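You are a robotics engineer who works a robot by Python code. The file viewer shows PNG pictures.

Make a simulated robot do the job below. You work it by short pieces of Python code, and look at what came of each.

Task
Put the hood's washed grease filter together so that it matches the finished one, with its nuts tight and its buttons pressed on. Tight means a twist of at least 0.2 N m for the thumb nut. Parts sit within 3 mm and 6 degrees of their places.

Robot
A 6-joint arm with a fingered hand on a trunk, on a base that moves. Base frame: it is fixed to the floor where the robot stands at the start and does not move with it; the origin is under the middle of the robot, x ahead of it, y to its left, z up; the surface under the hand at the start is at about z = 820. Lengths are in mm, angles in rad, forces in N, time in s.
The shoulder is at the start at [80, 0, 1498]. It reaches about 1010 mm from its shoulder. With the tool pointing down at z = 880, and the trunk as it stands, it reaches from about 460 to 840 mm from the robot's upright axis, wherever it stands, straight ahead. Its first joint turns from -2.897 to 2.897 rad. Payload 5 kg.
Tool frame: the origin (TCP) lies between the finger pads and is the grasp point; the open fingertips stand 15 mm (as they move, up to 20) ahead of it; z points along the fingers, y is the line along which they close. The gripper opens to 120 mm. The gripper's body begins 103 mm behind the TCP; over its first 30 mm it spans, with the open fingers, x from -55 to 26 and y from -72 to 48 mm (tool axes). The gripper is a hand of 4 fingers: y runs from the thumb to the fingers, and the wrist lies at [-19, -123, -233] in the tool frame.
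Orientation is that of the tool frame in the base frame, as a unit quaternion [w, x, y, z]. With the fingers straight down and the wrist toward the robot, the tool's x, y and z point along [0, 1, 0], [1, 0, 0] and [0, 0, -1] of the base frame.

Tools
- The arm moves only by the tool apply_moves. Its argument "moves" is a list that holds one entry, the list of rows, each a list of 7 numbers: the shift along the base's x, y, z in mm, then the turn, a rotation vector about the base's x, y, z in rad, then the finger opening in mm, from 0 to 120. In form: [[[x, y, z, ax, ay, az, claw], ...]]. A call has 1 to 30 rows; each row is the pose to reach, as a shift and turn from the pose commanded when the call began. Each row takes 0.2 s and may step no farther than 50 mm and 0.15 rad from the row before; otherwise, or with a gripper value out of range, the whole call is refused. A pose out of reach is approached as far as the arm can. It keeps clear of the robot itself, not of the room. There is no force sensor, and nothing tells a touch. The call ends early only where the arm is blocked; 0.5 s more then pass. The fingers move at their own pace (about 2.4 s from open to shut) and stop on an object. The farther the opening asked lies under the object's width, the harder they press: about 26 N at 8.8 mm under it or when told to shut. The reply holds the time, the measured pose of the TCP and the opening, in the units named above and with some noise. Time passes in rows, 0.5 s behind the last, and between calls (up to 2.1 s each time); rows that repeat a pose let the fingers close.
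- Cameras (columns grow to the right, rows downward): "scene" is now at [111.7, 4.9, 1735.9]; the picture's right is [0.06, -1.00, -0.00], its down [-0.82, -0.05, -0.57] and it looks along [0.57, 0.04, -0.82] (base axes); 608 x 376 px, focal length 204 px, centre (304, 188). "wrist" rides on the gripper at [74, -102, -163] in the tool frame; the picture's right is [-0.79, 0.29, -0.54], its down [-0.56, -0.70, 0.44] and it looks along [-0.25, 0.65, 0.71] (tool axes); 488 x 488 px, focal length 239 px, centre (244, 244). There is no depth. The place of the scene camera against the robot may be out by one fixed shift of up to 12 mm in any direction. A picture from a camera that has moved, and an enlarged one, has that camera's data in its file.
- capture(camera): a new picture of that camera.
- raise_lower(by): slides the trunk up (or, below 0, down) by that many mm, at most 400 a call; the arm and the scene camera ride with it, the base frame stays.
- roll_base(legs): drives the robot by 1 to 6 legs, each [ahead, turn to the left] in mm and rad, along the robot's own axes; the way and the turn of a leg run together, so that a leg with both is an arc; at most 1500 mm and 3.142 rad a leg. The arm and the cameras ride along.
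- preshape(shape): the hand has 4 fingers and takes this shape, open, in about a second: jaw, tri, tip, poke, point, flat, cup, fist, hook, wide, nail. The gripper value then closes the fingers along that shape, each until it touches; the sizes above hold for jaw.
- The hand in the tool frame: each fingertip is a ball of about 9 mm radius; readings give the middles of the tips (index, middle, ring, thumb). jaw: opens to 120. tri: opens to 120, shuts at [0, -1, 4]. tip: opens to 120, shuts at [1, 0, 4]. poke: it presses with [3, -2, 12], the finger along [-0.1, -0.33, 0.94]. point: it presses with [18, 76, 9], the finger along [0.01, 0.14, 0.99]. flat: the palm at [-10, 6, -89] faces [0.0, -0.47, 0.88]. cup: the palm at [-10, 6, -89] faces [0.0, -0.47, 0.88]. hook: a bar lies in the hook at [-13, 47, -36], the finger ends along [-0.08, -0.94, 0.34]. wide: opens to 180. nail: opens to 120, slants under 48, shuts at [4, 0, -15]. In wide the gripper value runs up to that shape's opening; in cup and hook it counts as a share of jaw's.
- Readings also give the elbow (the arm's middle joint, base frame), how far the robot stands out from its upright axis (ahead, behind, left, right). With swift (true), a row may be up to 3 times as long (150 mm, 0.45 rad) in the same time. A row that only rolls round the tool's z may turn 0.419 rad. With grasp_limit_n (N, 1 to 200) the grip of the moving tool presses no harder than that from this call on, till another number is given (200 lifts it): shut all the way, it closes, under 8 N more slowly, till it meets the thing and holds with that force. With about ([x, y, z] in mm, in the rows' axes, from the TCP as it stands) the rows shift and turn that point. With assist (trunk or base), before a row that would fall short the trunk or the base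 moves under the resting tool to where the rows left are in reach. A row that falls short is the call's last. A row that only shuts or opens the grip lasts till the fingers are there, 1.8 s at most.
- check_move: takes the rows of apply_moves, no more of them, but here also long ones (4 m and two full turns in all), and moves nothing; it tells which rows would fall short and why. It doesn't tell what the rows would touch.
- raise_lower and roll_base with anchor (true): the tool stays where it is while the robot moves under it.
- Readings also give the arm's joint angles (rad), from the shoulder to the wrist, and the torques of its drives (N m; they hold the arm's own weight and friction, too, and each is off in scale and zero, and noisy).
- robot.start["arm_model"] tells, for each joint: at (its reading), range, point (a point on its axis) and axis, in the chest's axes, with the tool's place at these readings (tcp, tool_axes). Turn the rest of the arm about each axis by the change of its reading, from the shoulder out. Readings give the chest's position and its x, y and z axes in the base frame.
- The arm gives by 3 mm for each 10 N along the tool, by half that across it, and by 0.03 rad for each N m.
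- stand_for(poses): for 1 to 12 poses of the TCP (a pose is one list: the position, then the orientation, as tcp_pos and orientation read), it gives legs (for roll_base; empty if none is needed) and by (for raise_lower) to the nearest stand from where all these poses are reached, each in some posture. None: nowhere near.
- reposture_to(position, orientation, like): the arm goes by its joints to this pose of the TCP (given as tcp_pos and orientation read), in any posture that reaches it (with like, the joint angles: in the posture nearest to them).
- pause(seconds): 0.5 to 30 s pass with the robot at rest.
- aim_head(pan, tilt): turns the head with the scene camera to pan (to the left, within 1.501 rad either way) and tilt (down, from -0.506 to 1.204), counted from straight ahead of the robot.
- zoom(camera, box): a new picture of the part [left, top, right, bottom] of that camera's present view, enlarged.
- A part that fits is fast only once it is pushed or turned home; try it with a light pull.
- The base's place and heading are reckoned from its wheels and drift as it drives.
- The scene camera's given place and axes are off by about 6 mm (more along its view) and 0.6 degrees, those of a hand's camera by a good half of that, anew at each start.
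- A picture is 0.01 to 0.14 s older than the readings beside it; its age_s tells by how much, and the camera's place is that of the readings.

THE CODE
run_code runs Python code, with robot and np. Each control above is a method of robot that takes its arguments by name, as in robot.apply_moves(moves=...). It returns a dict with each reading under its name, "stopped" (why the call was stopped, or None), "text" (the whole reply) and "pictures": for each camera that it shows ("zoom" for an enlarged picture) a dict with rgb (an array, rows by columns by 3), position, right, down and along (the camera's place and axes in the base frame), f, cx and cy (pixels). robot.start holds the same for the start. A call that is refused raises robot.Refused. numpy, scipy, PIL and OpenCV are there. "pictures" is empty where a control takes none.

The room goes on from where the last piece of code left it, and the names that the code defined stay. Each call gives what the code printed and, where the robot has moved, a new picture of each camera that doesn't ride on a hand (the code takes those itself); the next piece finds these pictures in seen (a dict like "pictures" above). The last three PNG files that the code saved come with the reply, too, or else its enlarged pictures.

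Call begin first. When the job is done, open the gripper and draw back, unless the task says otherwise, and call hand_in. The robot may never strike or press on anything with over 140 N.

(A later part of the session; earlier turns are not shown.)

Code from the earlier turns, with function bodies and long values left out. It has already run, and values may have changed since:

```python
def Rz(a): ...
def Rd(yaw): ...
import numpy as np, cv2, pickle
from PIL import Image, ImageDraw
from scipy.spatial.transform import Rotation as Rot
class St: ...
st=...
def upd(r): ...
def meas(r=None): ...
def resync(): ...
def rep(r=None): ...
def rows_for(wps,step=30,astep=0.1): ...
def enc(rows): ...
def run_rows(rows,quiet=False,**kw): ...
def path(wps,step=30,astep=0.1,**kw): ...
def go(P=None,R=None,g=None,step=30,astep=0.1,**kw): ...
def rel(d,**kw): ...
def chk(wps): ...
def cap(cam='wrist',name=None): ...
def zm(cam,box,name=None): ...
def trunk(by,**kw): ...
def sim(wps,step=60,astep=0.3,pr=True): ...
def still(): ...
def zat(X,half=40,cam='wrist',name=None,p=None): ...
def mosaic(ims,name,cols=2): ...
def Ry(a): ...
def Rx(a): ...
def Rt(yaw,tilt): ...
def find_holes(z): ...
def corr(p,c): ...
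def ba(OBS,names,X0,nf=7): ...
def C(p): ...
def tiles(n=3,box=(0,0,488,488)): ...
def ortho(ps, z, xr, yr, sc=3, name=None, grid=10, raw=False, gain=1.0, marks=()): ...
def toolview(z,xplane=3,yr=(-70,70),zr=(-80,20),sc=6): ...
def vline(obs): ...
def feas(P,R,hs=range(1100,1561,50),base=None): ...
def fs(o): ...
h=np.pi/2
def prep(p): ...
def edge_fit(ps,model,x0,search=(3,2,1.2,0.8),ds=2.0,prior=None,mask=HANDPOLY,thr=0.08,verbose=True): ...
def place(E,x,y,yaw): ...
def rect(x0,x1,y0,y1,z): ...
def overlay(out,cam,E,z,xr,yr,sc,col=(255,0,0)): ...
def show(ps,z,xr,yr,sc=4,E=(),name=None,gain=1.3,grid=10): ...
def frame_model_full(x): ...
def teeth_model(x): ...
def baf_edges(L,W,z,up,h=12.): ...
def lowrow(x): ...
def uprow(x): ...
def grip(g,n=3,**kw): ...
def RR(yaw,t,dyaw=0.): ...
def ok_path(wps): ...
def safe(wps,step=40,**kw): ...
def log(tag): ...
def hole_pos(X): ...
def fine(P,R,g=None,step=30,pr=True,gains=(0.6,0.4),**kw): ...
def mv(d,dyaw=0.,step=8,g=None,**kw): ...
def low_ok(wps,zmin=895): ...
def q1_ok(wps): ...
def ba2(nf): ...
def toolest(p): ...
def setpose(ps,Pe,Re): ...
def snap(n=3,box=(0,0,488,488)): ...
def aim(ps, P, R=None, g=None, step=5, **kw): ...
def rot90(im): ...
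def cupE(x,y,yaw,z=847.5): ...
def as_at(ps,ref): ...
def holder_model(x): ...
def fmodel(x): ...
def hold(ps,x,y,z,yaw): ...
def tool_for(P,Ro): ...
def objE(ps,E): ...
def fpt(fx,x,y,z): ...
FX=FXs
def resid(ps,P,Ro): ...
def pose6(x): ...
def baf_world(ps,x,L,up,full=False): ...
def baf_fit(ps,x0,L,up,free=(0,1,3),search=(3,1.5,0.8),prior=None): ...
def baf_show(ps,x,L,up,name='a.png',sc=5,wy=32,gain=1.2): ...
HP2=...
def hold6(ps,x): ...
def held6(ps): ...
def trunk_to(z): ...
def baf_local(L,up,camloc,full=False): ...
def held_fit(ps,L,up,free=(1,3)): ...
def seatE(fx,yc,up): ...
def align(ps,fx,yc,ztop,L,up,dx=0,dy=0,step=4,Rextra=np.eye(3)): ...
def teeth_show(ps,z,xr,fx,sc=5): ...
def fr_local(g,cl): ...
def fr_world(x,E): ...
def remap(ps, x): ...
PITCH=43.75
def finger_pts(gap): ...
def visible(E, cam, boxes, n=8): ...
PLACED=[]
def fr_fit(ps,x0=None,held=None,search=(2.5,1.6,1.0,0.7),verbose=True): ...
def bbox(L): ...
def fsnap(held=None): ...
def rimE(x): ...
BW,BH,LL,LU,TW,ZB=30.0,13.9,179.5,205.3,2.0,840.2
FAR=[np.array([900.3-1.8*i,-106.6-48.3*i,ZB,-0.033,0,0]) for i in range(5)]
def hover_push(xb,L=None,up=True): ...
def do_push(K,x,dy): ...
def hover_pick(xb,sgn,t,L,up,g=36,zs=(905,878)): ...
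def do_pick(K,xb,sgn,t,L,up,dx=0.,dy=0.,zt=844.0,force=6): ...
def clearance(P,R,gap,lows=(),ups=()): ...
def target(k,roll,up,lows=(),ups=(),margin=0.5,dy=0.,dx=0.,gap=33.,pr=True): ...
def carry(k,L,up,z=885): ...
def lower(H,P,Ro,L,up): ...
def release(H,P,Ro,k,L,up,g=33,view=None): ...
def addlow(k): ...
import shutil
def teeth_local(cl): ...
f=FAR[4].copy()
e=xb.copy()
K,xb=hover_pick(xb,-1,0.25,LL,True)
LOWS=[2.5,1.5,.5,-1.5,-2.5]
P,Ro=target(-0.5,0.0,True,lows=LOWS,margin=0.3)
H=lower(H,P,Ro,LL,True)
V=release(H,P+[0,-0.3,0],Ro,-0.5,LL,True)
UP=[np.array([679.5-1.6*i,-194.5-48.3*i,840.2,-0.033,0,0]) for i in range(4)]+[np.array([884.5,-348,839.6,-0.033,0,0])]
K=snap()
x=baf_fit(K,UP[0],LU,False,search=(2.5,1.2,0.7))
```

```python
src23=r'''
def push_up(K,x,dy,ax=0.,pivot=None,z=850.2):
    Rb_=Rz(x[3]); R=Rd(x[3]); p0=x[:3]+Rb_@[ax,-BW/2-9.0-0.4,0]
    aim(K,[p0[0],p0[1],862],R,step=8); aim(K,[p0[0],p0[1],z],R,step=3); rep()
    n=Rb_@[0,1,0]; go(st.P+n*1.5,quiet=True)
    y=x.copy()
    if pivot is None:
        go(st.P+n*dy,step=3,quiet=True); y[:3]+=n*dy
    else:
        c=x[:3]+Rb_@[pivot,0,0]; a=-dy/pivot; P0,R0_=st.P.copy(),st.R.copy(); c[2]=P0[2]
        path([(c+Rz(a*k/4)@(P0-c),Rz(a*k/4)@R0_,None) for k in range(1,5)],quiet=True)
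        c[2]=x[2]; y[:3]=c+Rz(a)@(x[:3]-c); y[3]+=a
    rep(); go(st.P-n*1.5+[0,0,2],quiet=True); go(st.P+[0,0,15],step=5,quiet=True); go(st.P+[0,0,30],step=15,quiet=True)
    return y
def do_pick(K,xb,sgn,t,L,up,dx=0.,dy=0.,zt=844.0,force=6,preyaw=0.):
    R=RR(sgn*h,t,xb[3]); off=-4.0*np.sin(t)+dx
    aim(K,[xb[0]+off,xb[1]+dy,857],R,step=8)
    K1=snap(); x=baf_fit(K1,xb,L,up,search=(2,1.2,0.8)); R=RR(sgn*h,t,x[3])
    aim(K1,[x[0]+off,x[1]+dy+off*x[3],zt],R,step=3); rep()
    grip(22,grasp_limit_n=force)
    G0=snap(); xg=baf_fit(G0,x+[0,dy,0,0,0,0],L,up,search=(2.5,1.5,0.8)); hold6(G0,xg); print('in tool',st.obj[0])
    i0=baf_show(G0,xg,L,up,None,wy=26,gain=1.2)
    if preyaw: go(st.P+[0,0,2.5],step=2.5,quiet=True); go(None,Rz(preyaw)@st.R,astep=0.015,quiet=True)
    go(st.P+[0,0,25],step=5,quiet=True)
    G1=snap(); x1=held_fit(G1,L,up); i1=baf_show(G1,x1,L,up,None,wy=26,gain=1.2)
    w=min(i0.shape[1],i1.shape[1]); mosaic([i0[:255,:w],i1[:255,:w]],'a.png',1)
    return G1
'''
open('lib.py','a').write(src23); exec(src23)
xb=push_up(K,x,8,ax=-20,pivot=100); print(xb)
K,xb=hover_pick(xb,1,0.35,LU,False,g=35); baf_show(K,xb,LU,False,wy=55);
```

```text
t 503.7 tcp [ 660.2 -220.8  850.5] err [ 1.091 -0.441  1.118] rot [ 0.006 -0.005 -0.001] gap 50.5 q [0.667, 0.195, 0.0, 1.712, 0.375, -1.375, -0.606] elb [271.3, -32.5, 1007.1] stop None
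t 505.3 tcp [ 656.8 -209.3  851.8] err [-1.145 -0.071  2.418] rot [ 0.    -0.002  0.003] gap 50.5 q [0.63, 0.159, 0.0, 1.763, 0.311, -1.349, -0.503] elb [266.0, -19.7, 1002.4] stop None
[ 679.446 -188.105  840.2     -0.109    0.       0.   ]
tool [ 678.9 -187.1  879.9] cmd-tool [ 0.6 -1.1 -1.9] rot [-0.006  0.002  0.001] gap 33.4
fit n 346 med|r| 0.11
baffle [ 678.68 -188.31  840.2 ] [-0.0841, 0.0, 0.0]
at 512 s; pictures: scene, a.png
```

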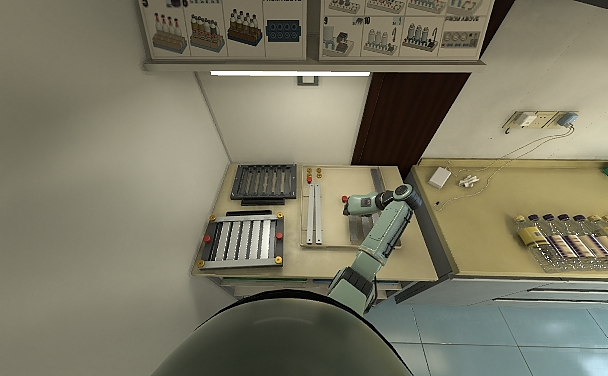

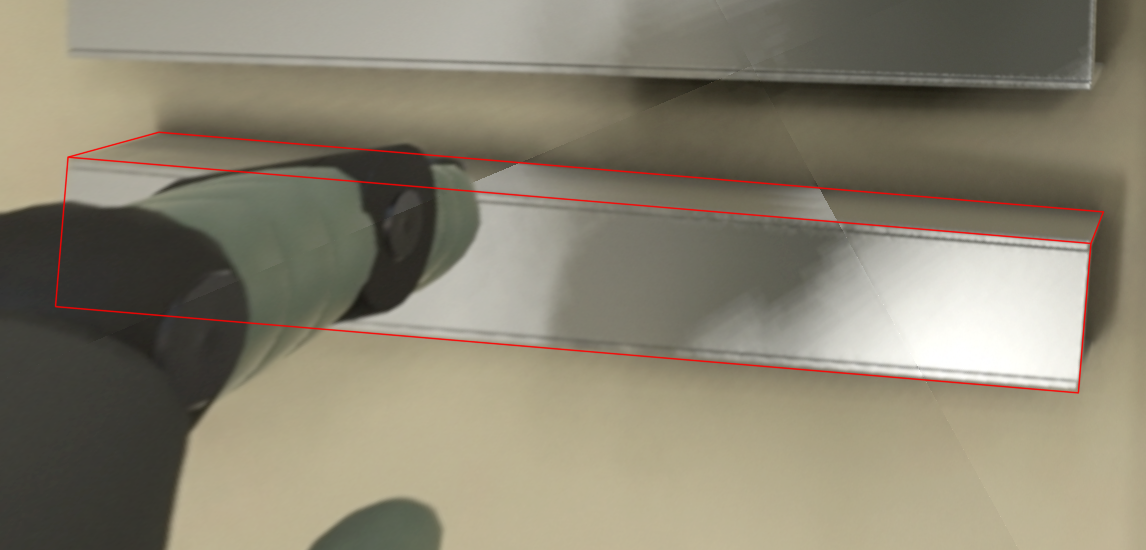

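```python
G1=do_pick(K,xb,1,0.35,LU,False,zt=843.8,dy=0.5,preyaw=-0.05)
assert 23<st.last['finger_gap']<32
safe([(st.P+[0,0,48],None,None),([850,40,920],None,None)],step=22); trunk_to(1270)
H=carry(2,LU,False,z=890); LOWS=[2.5,1.5,.5,-.5,-1.5,-2.5]
for roll in (-0.1,-0.05,0,0.05,0.1): target(2,roll,False,lows=LOWS)
zat([780,-166,850],20,'scene','b.png');
```

```text
tool [ 678.1 -189.1  857.2] cmd-tool [-0.2  0.2 -2.1] rot [-0.007  0.003 -0.001] gap 33.4
fit n 347 med|r| 0.1
baffle [ 679.26 -188.95  840.2 ] [-0.0817, 0.0, 0.0]
t 515.2 tcp [ 678.5 -188.5  842.9] err [ 0.85  -0.411  1.227] rot [ 0.008 -0.003 -0.   ] gap 33.8 q [0.686, 0.438, 0.0, 1.309, 0.738, -1.817, -2.129] elb [342.2, -87.8, 1049.8] stop None
gap 28.0 tips [1.5, 23.6, 3.8] [-0.3, -21.6, 2.6] tcp [678.3, -188.5, 842.9]
tool [ 678.6 -188.5  843.1] cmd-tool [-0.9  0.5 -1.4] rot [-0.01   0.004  0.   ] gap 28.0
fit n 291 med|r| 0.09
baffle [ 679.47 -186.8   840.2 ] [-0.0833, 0.0, 0.0]
in tool [0.282 1.802 2.967]
tool [ 677.8 -188.3  869.9] cmd-tool [-0.2  0.2 -0.8] rot [-0.007  0.002 -0.   ] gap 28.0
fit n 292 med|r| 0.11
baffle [ 678.82 -186.64  867.05] [-0.1337, 0.0021, -0.0026]
 change [ 0.   -0.07  0.  ] [-0.001, 0.0, 0.0]
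chest [101.4, 40.6, 1274.1] None
tool [909.9 311.9 891.6] cmd-tool [-0.6  0.2  1.3] rot [0.005 0.002 0.   ] gap 27.9
fit n 421 med|r| 0.01
frame [911.641 226.61   -1.702   0.006   0.     -0.   ]
fit n 307 med|r| 0.08
baffle [909.45 313.65 890.41] [0.0241, -0.0021, -0.0044]
 change [0.   0.18 0.  ] [0.0158, 0.0, 0.0]
roll -0.1 bottom centre above seat 2.2 low edge 0.7
roll -0.05 bottom centre above seat 3.6 low edge 2.8
roll 0 bottom centre above seat 5.3 low edge 5.3
roll 0.05 bottom centre above seat 7.1 low edge 6.3
roll 0.1 bottom centre above seat 8.8 low edge 7.3
at 531 s; pictures: scene, a.png, b.png
```

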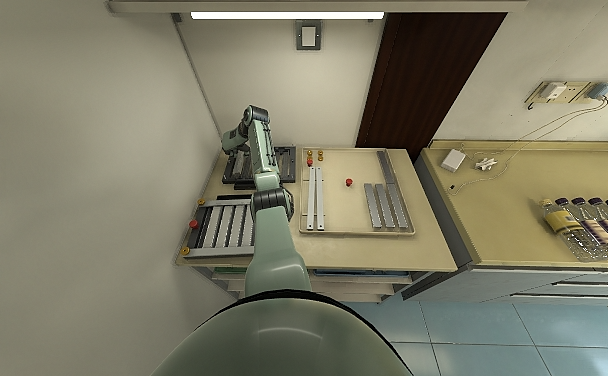

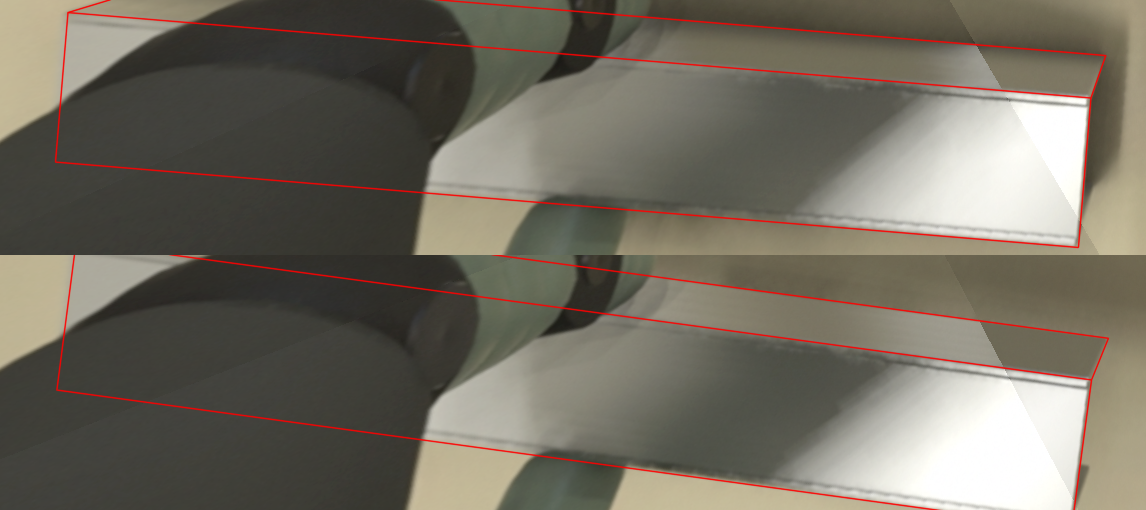

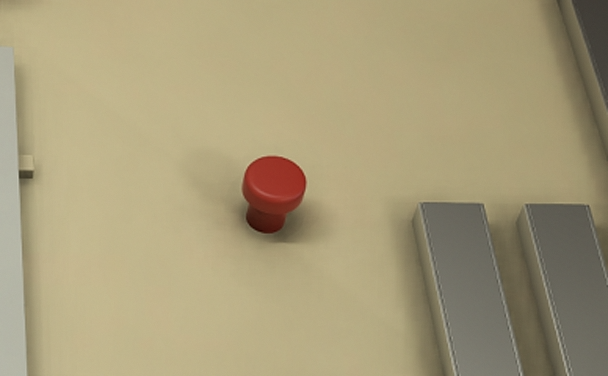

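```python
P,Ro=target(2,0.0,False,lows=LOWS); H=lower(H,P,Ro,LU,False)
```

```text
roll 0.0 bottom centre above seat 5.3 low edge 5.3
tool [910.1 312.9 864. ] cmd-tool [-0.4 -0.5  1.2] rot [ 0.002 -0.004  0.001] gap 28.7
fit n 412 med|r| 0.01
frame [911.639 227.177  -1.826   0.007   0.     -0.   ]
fit n 321 med|r| 0.1
baffle [909.8  313.76 862.97] [-0.0309, 0.0054, 0.0031]
 change [ 0.   -0.33  0.  ] [-0.0365, 0.0, 0.0]
obj-target [-0.2 -0.2 11.3] rot [ 0.003  0.005 -0.038]
tool [909.9 312.3 855.1] cmd-tool [-0.   0.2 -0.2] rot [-0.001 -0.002 -0.001] gap 28.8
fit n 407 med|r| 0.01
frame [911.687 226.753  -1.344   0.008  -0.001  -0.   ]
fit n 311 med|r| 0.21
baffle [909.64 314.16 853.61] [-0.0245, -0.0006, 0.0034]
 change [0.   0.55 0.  ] [-0.0322, 0.0, 0.0]
obj-target [-0.3  0.2  1.9] rot [ 0.003 -0.001 -0.032]
at 535 s; pictures: scene, a.png
```

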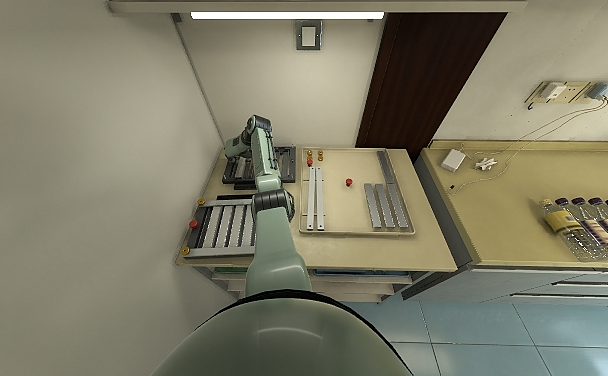

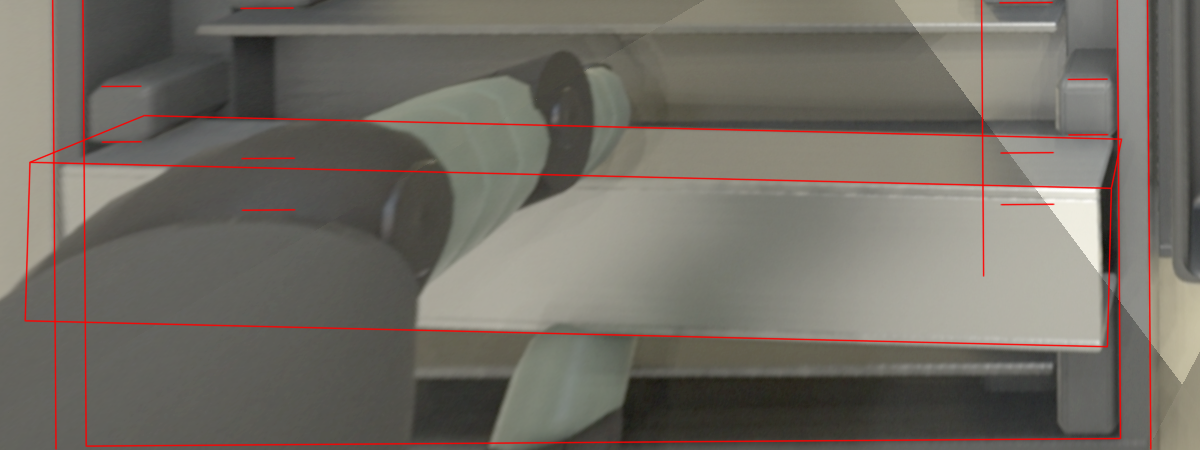

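```python
z1=zat(fpt(FX,-100,2*PITCH,850),45)
go(st.P+[0,0,16],step=3,quiet=True)
H=fsnap(bbox(LU))
p=H[0]['rgb'].copy(); z2=zm('wrist',[225,310,315,400]); im=z2['rgb'].copy()
HP3=np.array([[232,265],[245,232],[280,190],[315,168],[488,200],[488,440],[365,312],[320,338],[290,354],[272,353],[250,343],[232,341],[219,325],[222,305],[262,292]],np.float32)
cv2.polylines(im,[((HP3-[225,310])*488/90).astype(np.int32)],True,(255,0,0)); mosaic([z1,im],'b.png')
HP2o=HP2; HP2=HP3
x0=held6(H); x0[4]+=0.05; x0[3]+=0.025
x=baf_fit(H,x0,LU,False,free=(0,1,3,4),search=(3,2,1.2,0.8),prior=[0.3,1,.05,.05]); print((x-held6(H)).round(3)); baf_show(H,x,LU,False,sc=6,wy=32);
```

```text
tool [911.8 312.7 870. ] cmd-tool [-1.9 -0.2  0.9] rot [-0.001 -0.002 -0.001] gap 28.5
fit n 390 med|r| 0.01
frame [912.912 226.781  -1.651   0.007  -0.     -0.001]
fit n 330 med|r| 0.03
baffle [910.36 314.1  868.81] [0.0313, 0.0102, 0.0035]
[ 0.245 -0.413  0.     0.054  0.011  0.   ]
at 537 s; pictures: scene, b.png, a.png
```

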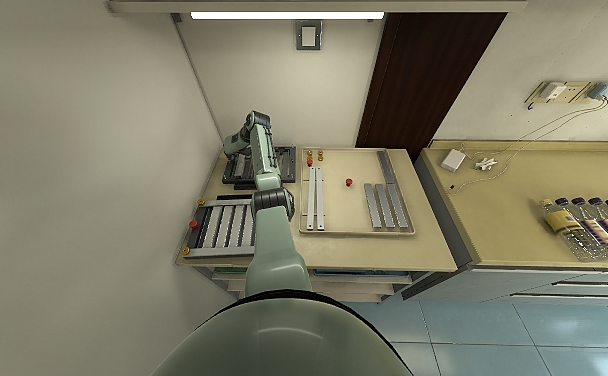

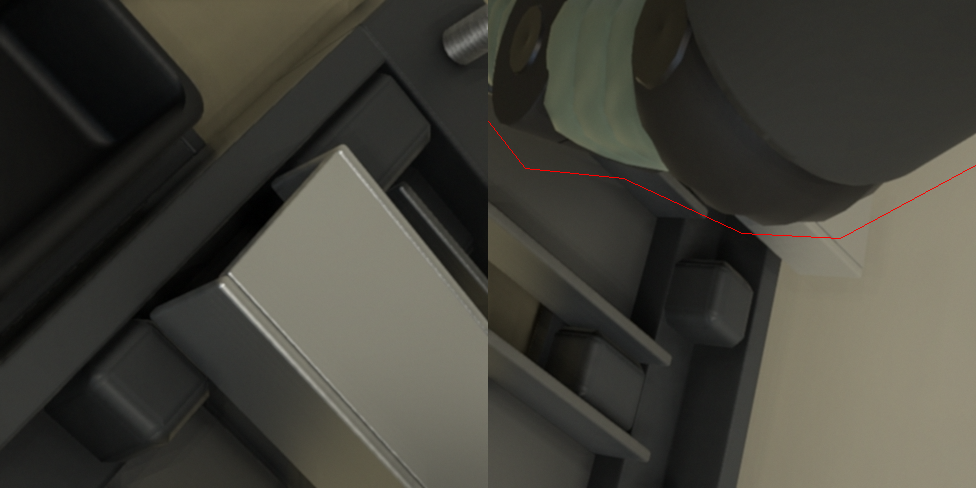

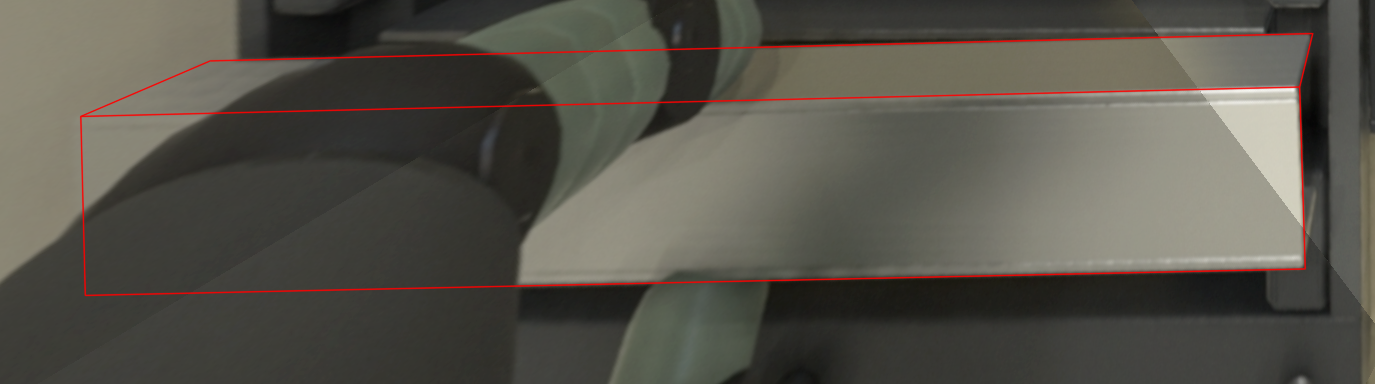

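```python
src24=r'''
def held_fit(ps,L,up,free=None):
    x0=held6(ps)
    if up: x=baf_fit(ps,x0,L,up,free=(1,3),search=(3,1.5,0.8))
    else:
        x=baf_fit(ps,x0,L,up,free=(1,3),search=(4,2,1.0)); x=baf_fit(ps,x,L,up,free=(1,3,4),search=(2,1.2,0.8),prior=[1,.05,.02])
    print(' change',(x-x0)[:3].round(2),(x-x0)[3:].round(4).tolist()); return x
def err_to(ps,P,Ro):
    Pe,Re=ps[0]['tool']; t,r=st.obj
    return Pe+Re@t-P,Rot.from_matrix(Re@r@Ro.T).as_rotvec()
def view_seat(H,x,L,up):
    E=np.concatenate([fmodel(FX),baf_world(H,x,L,up,True)])
    im=show(H,x[2]-7,(790,1030),(x[1]-40,x[1]+40),5,E,None,gain=1.6,grid=0); Image.fromarray(rot90(im)).save('a.png')
def lower(H,P,Ro,L,up,pre=None):
    low=P[2]-BH*abs(Ro[2,2])-abs(Ro[2,1])*BW/2
    pre=max(3.,846.3+3-low) if pre is None else pre
    Pt,Rt_=tool_for(P,Ro)
    if H[0]['tool'][0][2]-Pt[2]>pre+8: aim(H,Pt+[0,0,pre+5],Rt_,astep=0.04,step=6)
    for it in range(5):
        Pt,Rt_=tool_for(P,Ro); aim(H,Pt+[0,0,pre],Rt_,step=3,astep=0.02)
        H=fsnap(bbox(L)); x=held_fit(H,L,up); hold6(H,x); e,er=err_to(H,P,Ro); print('resid',e.round(1),er)
        if np.abs(e[:2]).max()<0.7 and abs(er[2])<0.008 and abs(er[1])<0.015: break
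    else:
        view_seat(H,x,L,up); raise RuntimeError('not settled')
    go(st.P+[0,0,-e[2]+0.5],step=3,quiet=True)
    H=fsnap(bbox(L)); x=held_fit(H,L,up); hold6(H,x); resid(H,P,Ro); view_seat(H,x,L,up)
    return H
'''
open('lib.py','a').write(src24); exec(src24)
hold6(H,x); P,Ro=target(2,0.0,False,lows=LOWS); H=lower(H,P,Ro,LU,False)
```

```text
roll 0.0 bottom centre above seat 5.3 low edge 5.3
tool [909.4 312.2 864. ] cmd-tool [-0.   0.2  1.3] rot [ 0.003 -0.001 -0.   ] gap 28.5
fit n 417 med|r| 0.06
frame [911.614 226.806  -2.072   0.008   0.     -0.   ]
fit n 348 med|r| 0.09
baffle [909.56 313.56 863.19] [0.0043, -0.0021, -0.0049]
fit n 350 med|r| 0.07
baffle [909.56 313.56 863.19] [0.0032, -0.0039, -0.0049]
 change [0.   0.01 0.  ] [-0.0018, -0.0019, 0.0]
resid [-0.4 -0.3 11.5] [-0.005 -0.004 -0.004]
tool [909.4 312.1 853.3] cmd-tool [0.  0.2 0.9] rot [ 0.005  0.001 -0.001] gap 28.3
fit n 410 med|r| 0.01
frame [911.965 226.831  -2.341   0.01   -0.     -0.001]
fit n 333 med|r| 0.2
baffle [909.28 314.35 852.88] [-0.0333, -0.0053, -0.006]
fit n 350 med|r| 0.03
baffle [909.28 314.37 852.88] [0.0087, 0.0534, -0.006]
 change [0.   0.88 0.  ] [0.0057, 0.0587, 0.0]
obj-target [-0.7  0.5  1.2] rot [-0.006  0.053  0.002]
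at 541 s; pictures: scene, a.png
```

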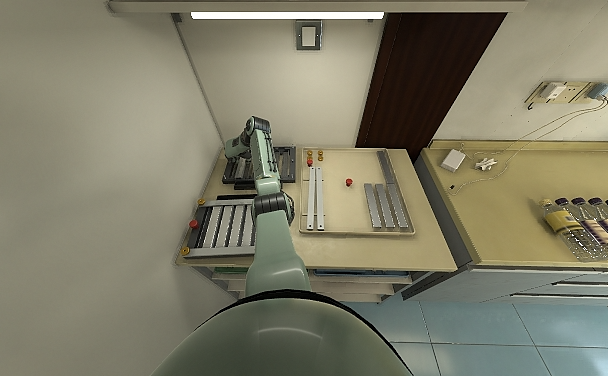

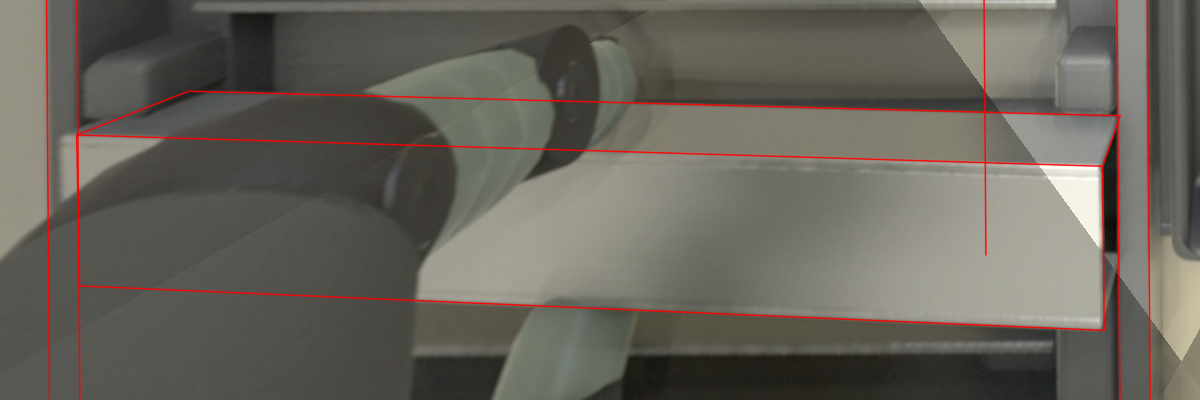

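```python
go(st.P+[0.7,0,0],quiet=True); go(st.P+[0.7,0,0],quiet=True)
H=fsnap(bbox(LU)); x=held_fit(H,LU,False); hold6(H,x); resid(H,P,Ro); view_seat(H,x,LU,False)
zat(fpt(FX,-100,2*PITCH,850),35,name='b.png');
```

```text
tool [910.9 312.  852.8] cmd-tool [-0.1  0.4  1.5] rot [ 0.003  0.001 -0.   ] gap 28.3
fit n 410 med|r| 0.01
frame [911.74  226.62   -1.522   0.009  -0.     -0.   ]
fit n 321 med|r| 0.2
baffle [910.96 313.92 851.43] [0.0232, 0.0538, -0.005]
fit n 357 med|r| 0.1
baffle [910.96 313.94 851.43] [-0.0004, 0.0235, -0.005]
 change [ 0.   -0.49  0.  ] [-0.0091, -0.0302, 0.0]
obj-target [ 1.   0.  -0.3] rot [-0.005  0.024 -0.008]
at 543 s; pictures: scene, a.png, b.png
```

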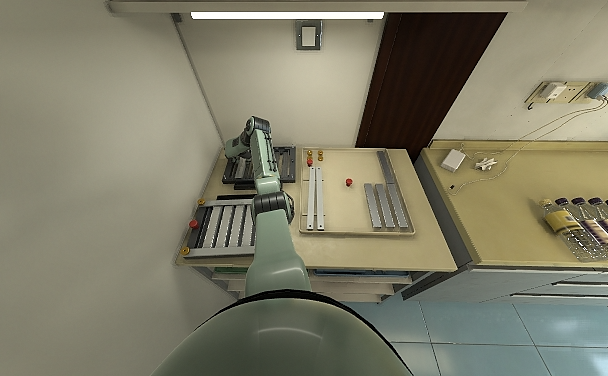

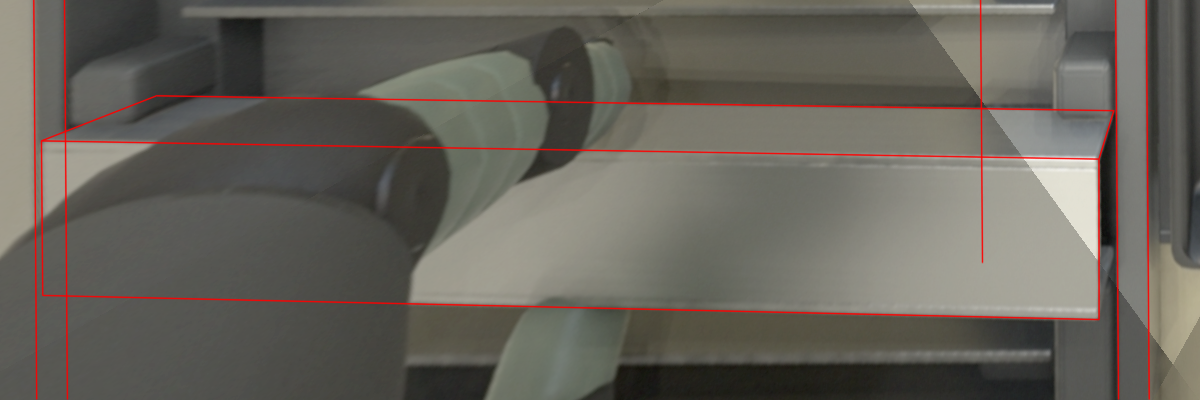

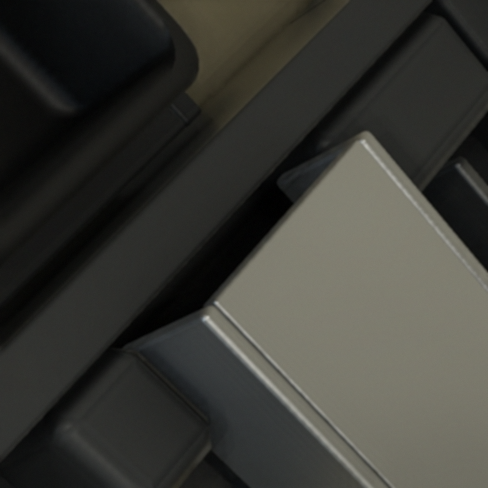

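```python
src25=r'''
def let_go(k,L,up,g=33):
    grip(g); go(st.P+[0,0,14],step=4,quiet=True)
    safe([(st.P+[0,0,35],None,None)],step=15)
    safe([([880,FX[1]+k*PITCH-70,915],Rt(0,0),None)],step=30)
    if not up: PLACED.append((np.array([0,k*PITCH,0]),np.eye(3),(-104.5,-17,832),(104.5,17,847.5)))
    V=fsnap(); xs=np.r_[fpt(FX,0,k*PITCH,840.2 if up else 846.3),FX[2],0,0]
    baf_show(V,xs,L,up,'a.png',sc=5,wy=35,gain=1.5); return V
'''
open('lib.py','a').write(src25); exec(src25)
V=let_go(2,LU,False)
```

```text
gap 31.2 tips [0.9, 24.9, 5.0] [0.2, -23.4, 3.1] tcp [911.0, 311.1, 852.9]
tool [881.  243.5 913.3] cmd-tool [-1.   0.4  1.7] rot [-0.    -0.002 -0.001] gap 34.1
fit n 895 med|r| 0.06
frame [912.446 226.547  -1.115   0.007  -0.001   0.001]
at 551 s; pictures: scene, a.png
```

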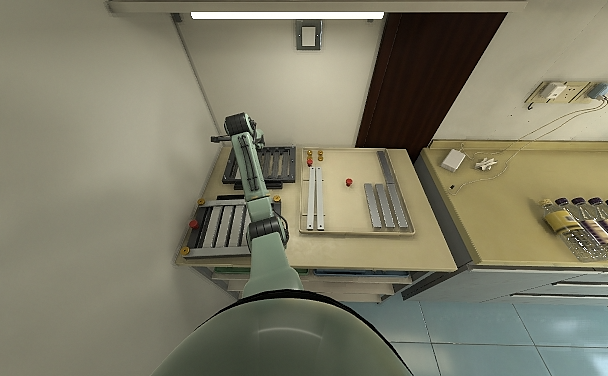

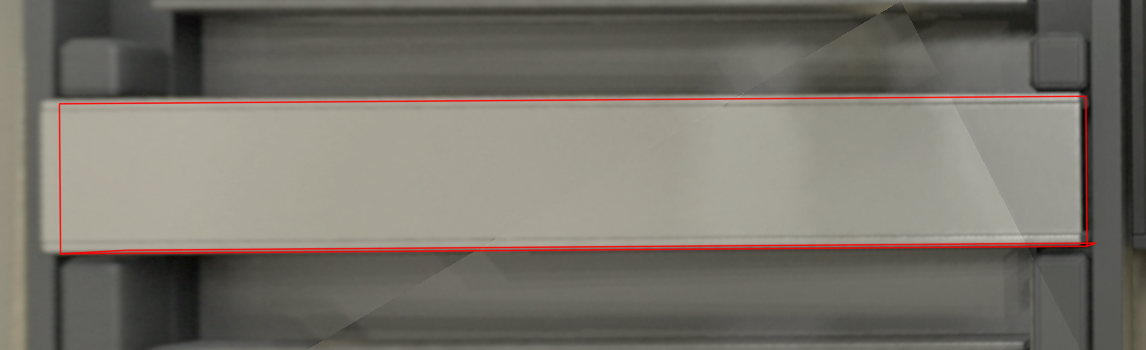

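```python
safe([([900,215,910],Rt(1.3,0.35),None)],step=30)
V2=fsnap(); xs=np.r_[fpt(FX,0,2*PITCH,846.3),FX[2],0,0]
def topE(x):
    P,R=pose6([x[0],x[1],x[2],x[3],x[4],0]); L=x[5]
    return np.array(rect(-L/2,L/2,-15.1,15.1,0))@R.T+P
xt=edge_fit(V[1:]+V2[1:],topE,[xs[0]+1,xs[1],848.3,xs[3],0,205.3],search=(2,1.2,0.8),ds=1,mask=HP2,prior=np.array([1,1,2,.02,.02,1])); print(xt,xt[:3]-xs[:3])
x=np.r_[xt[:5],0]
mosaic([baf_show(A,x,LU,False,None,sc=6,wy=32,gain=1.6)[:380,:1370] for A in (V,V2)],'a.png',1)
```

```text
tool [901.6 214.8 908.8] cmd-tool [-1.6  0.2  1.2] rot [-0.002 -0.004  0.   ] gap 34.1
fit n 855 med|r| 0.08
frame [912.227 226.501  -1.66    0.008   0.001  -0.   ]
fit n 767 med|r| 0.0
[910.736 313.497 848.874   0.007  -0.001 205.713] [ 0.777 -0.417  2.574]
at 554 s; pictures: scene, a.png
```

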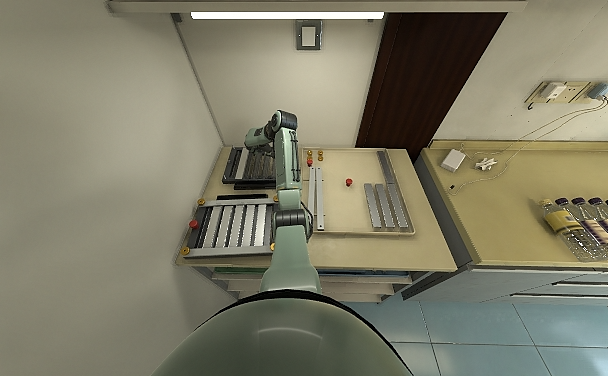

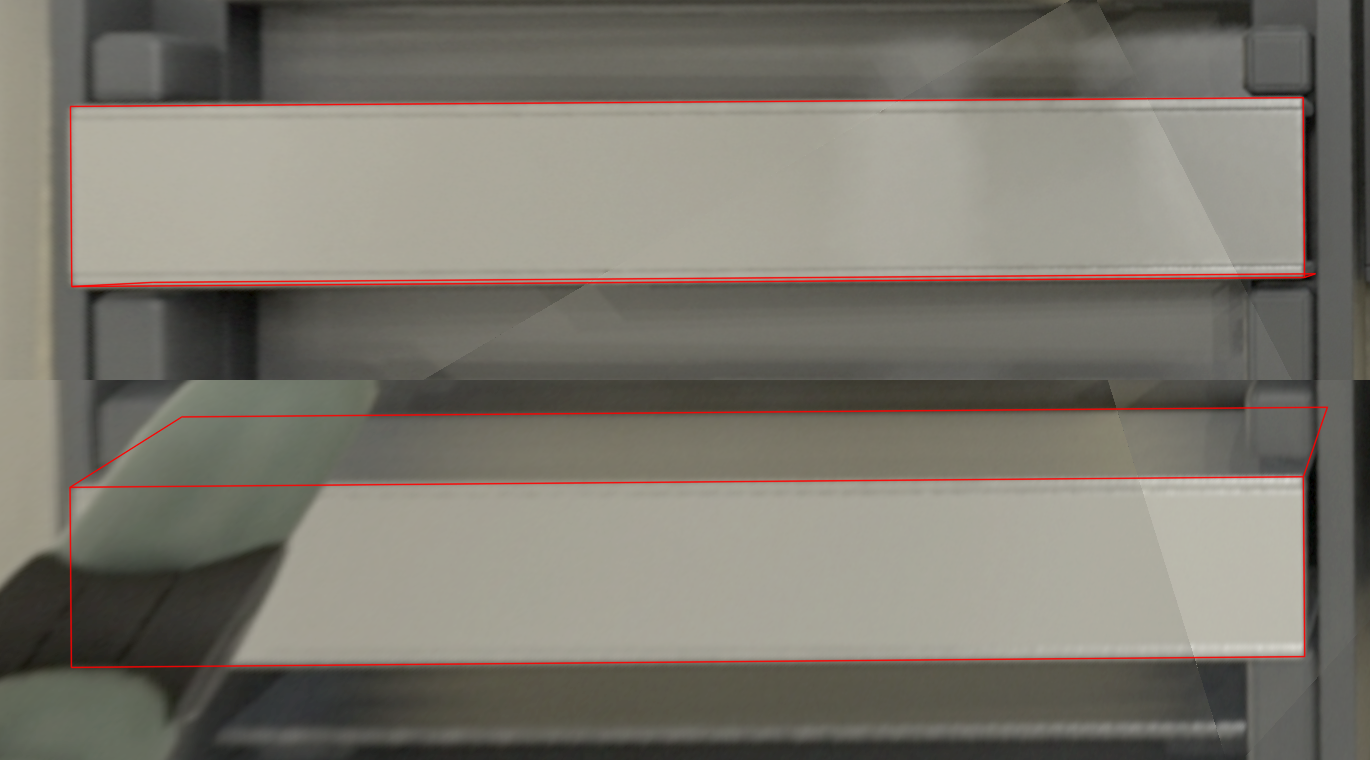

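```python
ZUP=835.0; LU=205.5
import re
s_=open('lib.py').read()
i=s_.rindex('def clearance'); j=s_.index('def target',i)
exec(s_[i:j].replace('=846.2','=848.9'))
src25=src25.replace('else 846.3','else 848.9').replace('17,847.5','17,850'); exec(src25)
PLACED[-1]=(np.array([0,2*PITCH,0]),np.eye(3),(-104.5,-17,832),(104.5,17,850))
def fetch_up(u,dy):
    safe([([800,-80,930],Rd(0),50)]); trunk_to(1400)
    safe([([u[0],u[1]-24,905],Rd(u[3]),50),([u[0],u[1]-24,880],Rd(u[3]),50)],step=30)
    K=snap(); x=baf_fit(K,u,LU,False,search=(3,1.5,0.7)); i0=baf_show(K,x,LU,False,None,wy=35)
    assert np.linalg.norm(x[:2]-u[:2])<3.5 and abs(x[3]-u[3])<0.02
    xb=push_up(K,x,dy); e=xb.copy()
    K,xb=hover_pick(xb,1,0.35,LU,False,g=36); i1=baf_show(K,xb,LU,False,None,wy=35)
    mosaic([i0[:345,:1140],i1[:345,:1140]],'a.png',1)
    return K,xb
for u in UP[1:4]: u[1]-=1.3; u[3]=-0.03
K,xb=fetch_up(UP[1],16)
```

```text
chest [101.7, 41.4, 1393.6] None
tool [ 678.2 -268.3  879. ] cmd-tool [-0.3  0.2  1. ] rot [0.002 0.001 0.004] gap 49.3
fit n 581 med|r| 0.12
baffle [ 677.69 -243.01  840.2 ] [-0.0272, 0.0, 0.0]
t 565.6 tcp [ 677.  -267.2  852. ] err [0.304 0.045 0.827] rot [-0.003 -0.003 -0.001] gap 49.3 q [0.719, 0.302, 0.0, 1.58, 0.403, -1.372, -0.67] elb [301.4, -61.1, 1015.8] stop None
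t 567.6 tcp [ 677.2 -249.4  852.3] err [0.028 0.351 1.127] rot [-0.003 -0.003 -0.001] gap 49.3 q [0.691, 0.274, 0.0, 1.62, 0.387, -1.372, -0.641] elb [296.9, -51.9, 1013.0] stop None
tool [ 678.5 -226.4  879.7] cmd-tool [-0.4 -0.6 -1.7] rot [0.005 0.    0.003] gap 38.0
fit n 481 med|r| 0.07
baffle [ 678.87 -230.11  840.2 ] [-0.0455, 0.0, 0.0]
at 574 s; pictures: scene, a.png
```

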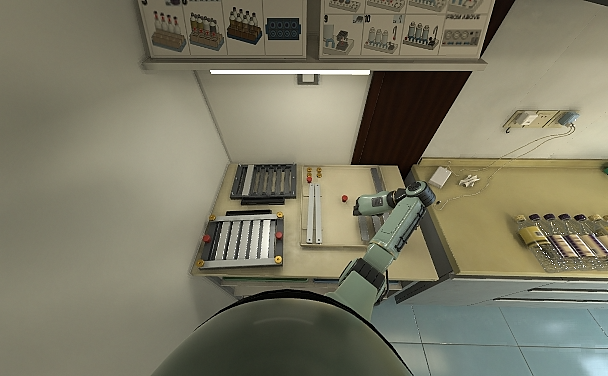

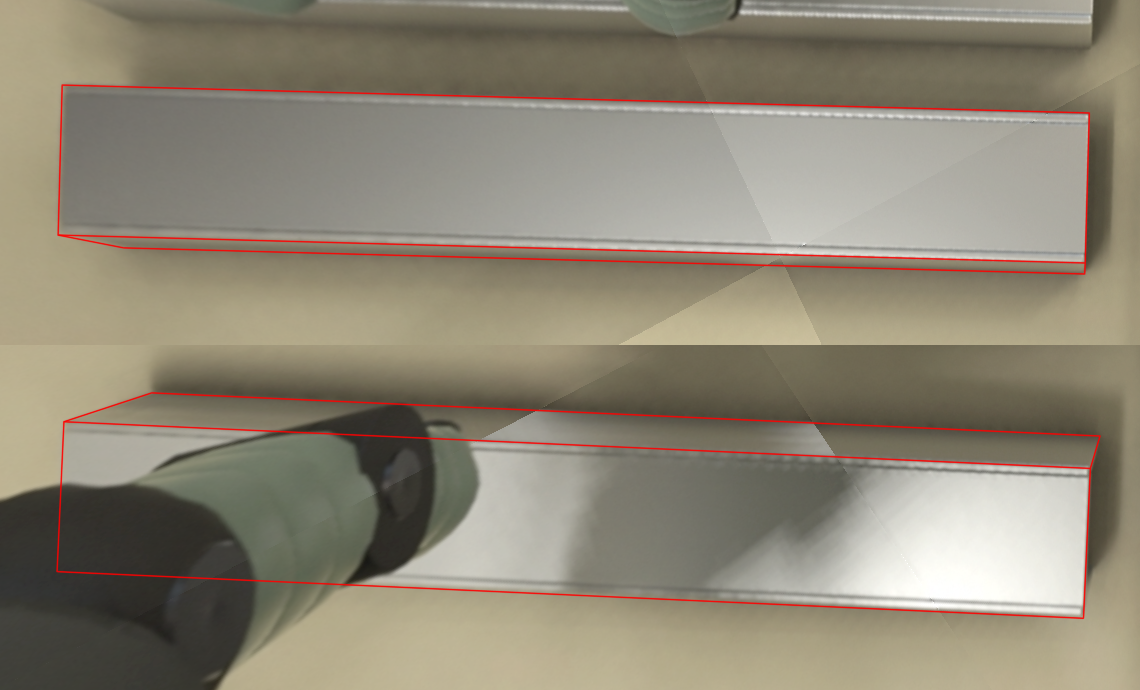

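```python
src23=src23.replace("hold6(G0,xg); print('in tool'","xg=baf_fit(G0,xg,L,up,free=(0,1,2,3),search=(1.5,0.8),prior=[1,1,.7,.05]); hold6(G0,xg); print('in tool'"); exec(src23)
def pick_place_up(K,xb,k,ups,roll=0.17):
    G1=do_pick(K,xb,1,0.35,LU,False,zt=843.8); shutil.copy('a.png','b.png')
    assert 23<st.last['finger_gap']<32
    safe([(st.P+[0,0,48],None,None),([850,40,920],None,None)],step=22); trunk_to(1270)
    H=carry(k,LU,False,z=890)
    for r_ in (0.1,0.15,0.2,0.25): target(k,r_,False,lows=LOWS,ups=ups)
    P,Ro=target(k,roll,False,lows=LOWS,ups=ups,dx=0.3,dy=0.3); H=lower(H,P,Ro,LU,False)
    return H,P,Ro
H,P,Ro=pick_place_up(K,xb,1,[2])
```

```text
tool [ 677.3 -230.5  857. ] cmd-tool [-0.2 -0.2 -1.7] rot [0.003 0.002 0.001] gap 38.0
fit n 394 med|r| 0.1
baffle [ 678.63 -229.9   840.2 ] [-0.0448, 0.0, 0.0]
t 577.1 tcp [ 677.4 -230.1  843. ] err [ 0.345 -0.078  0.873] rot [ 0.    -0.001  0.001] gap 38.0 q [0.742, 0.529, 0.0, 1.171, 0.726, -1.847, -2.232] elb [360.6, -118.4, 1065.5] stop None
gap 27.5 tips [0.8, 21.8, 4.9] [0.2, -23.0, 2.8] tcp [677.5, -230.3, 842.9]
tool [ 677.2 -230.6  843.7] cmd-tool [-0.1  0.6 -1.5] rot [0.001 0.002 0.001] gap 25.3
fit n 365 med|r| 0.09
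baffle [ 678.39 -230.21  840.2 ] [-0.0425, 0.0, 0.0]
fit n 339 med|r| 0.05
baffle [ 678.98 -228.43  837.44] [-0.0434, 0.0, 0.0]
in tool [0.505 2.246 6.438]
tool [ 676.4 -229.9  868.4] cmd-tool [ 0.7 -0.1 -1.3] rot [-0.     0.001  0.   ] gap 25.2
fit n 327 med|r| 0.1
baffle [ 678.18 -227.96  862.18] [-0.0432, 0.0006, 0.0008]
fit n 345 med|r| 0.11
baffle [ 678.18 -227.99  862.18] [-0.0588, -0.0177, 0.0008]
 change [ 0.   -0.28  0.  ] [-0.0159, -0.0184, 0.0]
chest [102.2, 41.8, 1277.2] None
tool [909.1 268.1 895.7] cmd-tool [-0.5 -0.2  0.5] rot [-0.002 -0.004  0.006] gap 25.8
fit n 524 med|r| 0.02
frame [912.022 226.289  -1.471   0.008  -0.001  -0.001]
fit n 334 med|r| 0.12
baffle [909.43 269.69 890.97] [0.0055, 0.0047, 0.0026]
fit n 330 med|r| 0.11
baffle [909.43 269.73 890.97] [-0.0029, -0.009, 0.0026]
 change [ 0.  -0.7  0. ] [-0.0028, -0.0138, 0.0]
roll 0.1 bottom centre above seat 5.4 low edge 3.9
roll 0.15 bottom centre above seat 4.7 low edge 2.4
roll 0.2 bottom centre above seat 6.4 low edge 3.4
roll 0.25 bottom centre above seat 8.2 low edge 4.5
roll 0.17 bottom centre above seat 5.4 low edge 2.8
tool [909.  266.1 870.1] cmd-tool [ 0.8 -0.8  0.3] rot [ 0.004 -0.007  0.007] gap 25.9
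fit n 462 med|r| 0.09
frame [911.457 227.284  -1.887   0.01   -0.     -0.001]
fit n 387 med|r| 0.1
baffle [909.84 267.24 866.17] [-0.0013, 0.0015, 0.1652]
fit n 387 med|r| 0.1
baffle [909.84 267.25 866.17] [-0.0034, -0.001, 0.1652]
 change [ 0.   -0.48  0.  ] [-0.0072, -0.0025, 0.0]
resid [-0.7 -0.9 12.1] [-0.005 -0.001 -0.011]
tool [909.5 265.9 870.4] cmd-tool [ 1.1  0.1 -0.6] rot [-0.002 -0.006  0.002] gap 25.9
fit n 469 med|r| 0.09
frame [911.732 227.031  -1.505   0.009  -0.     -0.   ]
fit n 391 med|r| 0.09
baffle [910.   267.48 866.06] [0.0138, -0.0014, 0.1749]
fit n 390 med|r| 0.1
baffle [910.   267.48 866.06] [0.0143, -0.0009, 0.1749]
 change [0.   0.01 0.  ] [0.0005, 0.0005, 0.0]
resid [-0.6 -0.6 12. ] [ 0.005 -0.001  0.007]
tool [908.4 268.  859.5] cmd-tool [ 2.2 -1.9 -1.2] rot [-0.    -0.003  0.003] gap 25.9
fit n 444 med|r| 0.09
frame [910.809 227.564  -0.606   0.008  -0.001  -0.001]
fit n 377 med|r| 0.19
baffle [909.87 269.75 854.3 ] [-0.0329, -0.0032, 0.1739]
fit n 389 med|r| 0.1
baffle [909.87 269.75 854.3 ] [0.0097, 0.0404, 0.1739]
 change [0.   0.77 0.  ] [-0.0044, 0.0436, 0.0]
obj-target [-0.7  1.6  0.2] rot [0.004 0.04  0.002]
at 597 s; pictures: scene, b.png, a.png
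```

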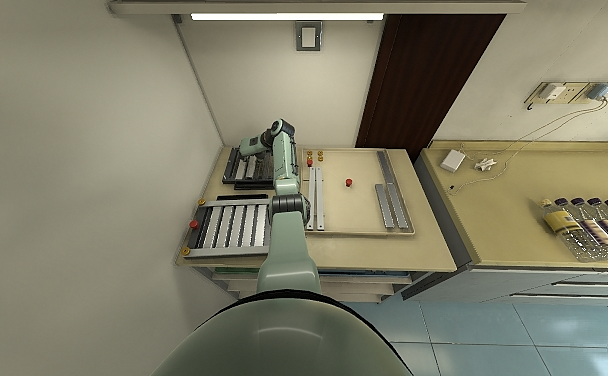

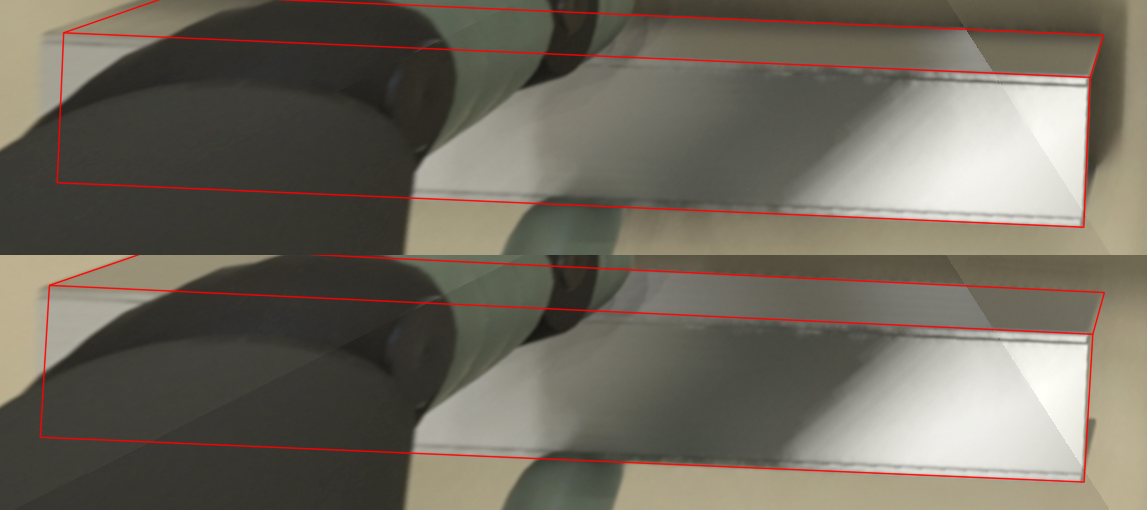

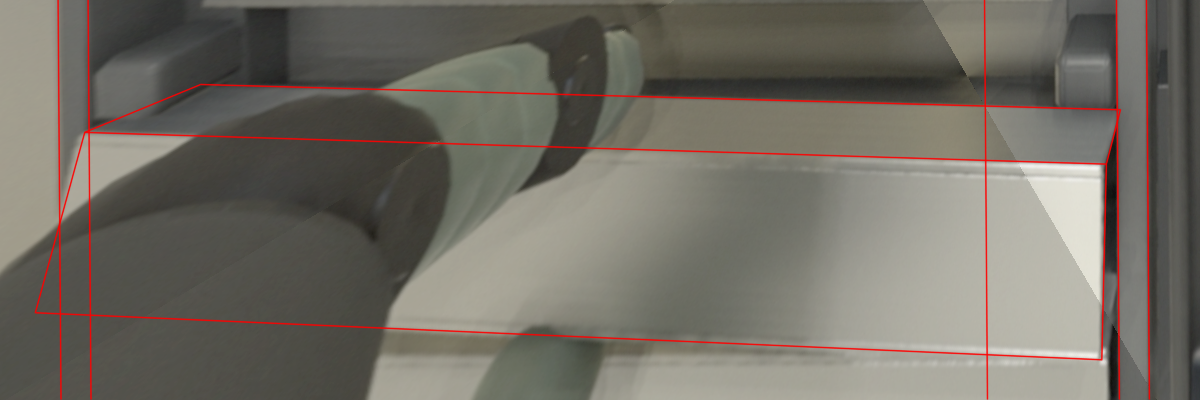

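```python
src23=src23.replace("xg=baf_fit(G0,xg,L,up,free=(0,1,2,3),search=(1.5,0.8),prior=[1,1,.7,.05]); ",""); exec(src23)
go(st.P+[0,0,12],step=3,quiet=True)
t_,r_=st.obj
Rpick=RR(h,0.35,-0.0425)
st.obj=(Rpick.T@(np.array([678.39,-230.21,840.2])-[677.2,-230.6,843.7]),Rpick.T@Rz(-0.0425))
H=fsnap(bbox(LU)); x=held_fit(H,LU,False); hold6(H,x); print(st.obj[0])
P,Ro=target(1,0.17,False,lows=LOWS,ups=[2],dx=0.6,dy=0.3); resid(H,P,Ro); view_seat(H,x,LU,False)
```

```text
tool [910.1 263.5 870.2] cmd-tool [0.5 2.5 0.2] rot [-0.002 -0.005  0.   ] gap 25.9
fit n 452 med|r| 0.1
frame [911.729 225.538  -1.163   0.01   -0.001  -0.001]
fit n 356 med|r| 0.1
baffle [910.17 264.56 867.96] [0.0111, 0.0142, 0.177]
fit n 356 med|r| 0.09
baffle [910.17 264.61 867.96] [-0.0126, -0.0116, 0.177]
 change [ 0.   -0.88  0.  ] [-0.038, -0.0258, 0.0]
[ 0.067 -0.425  3.537]
roll 0.17 bottom centre above seat 8.7 low edge 6.2
obj-target [-0.7 -3.5 10.5] rot [ 0.007 -0.012 -0.02 ]
at 598 s; pictures: scene, a.png
```

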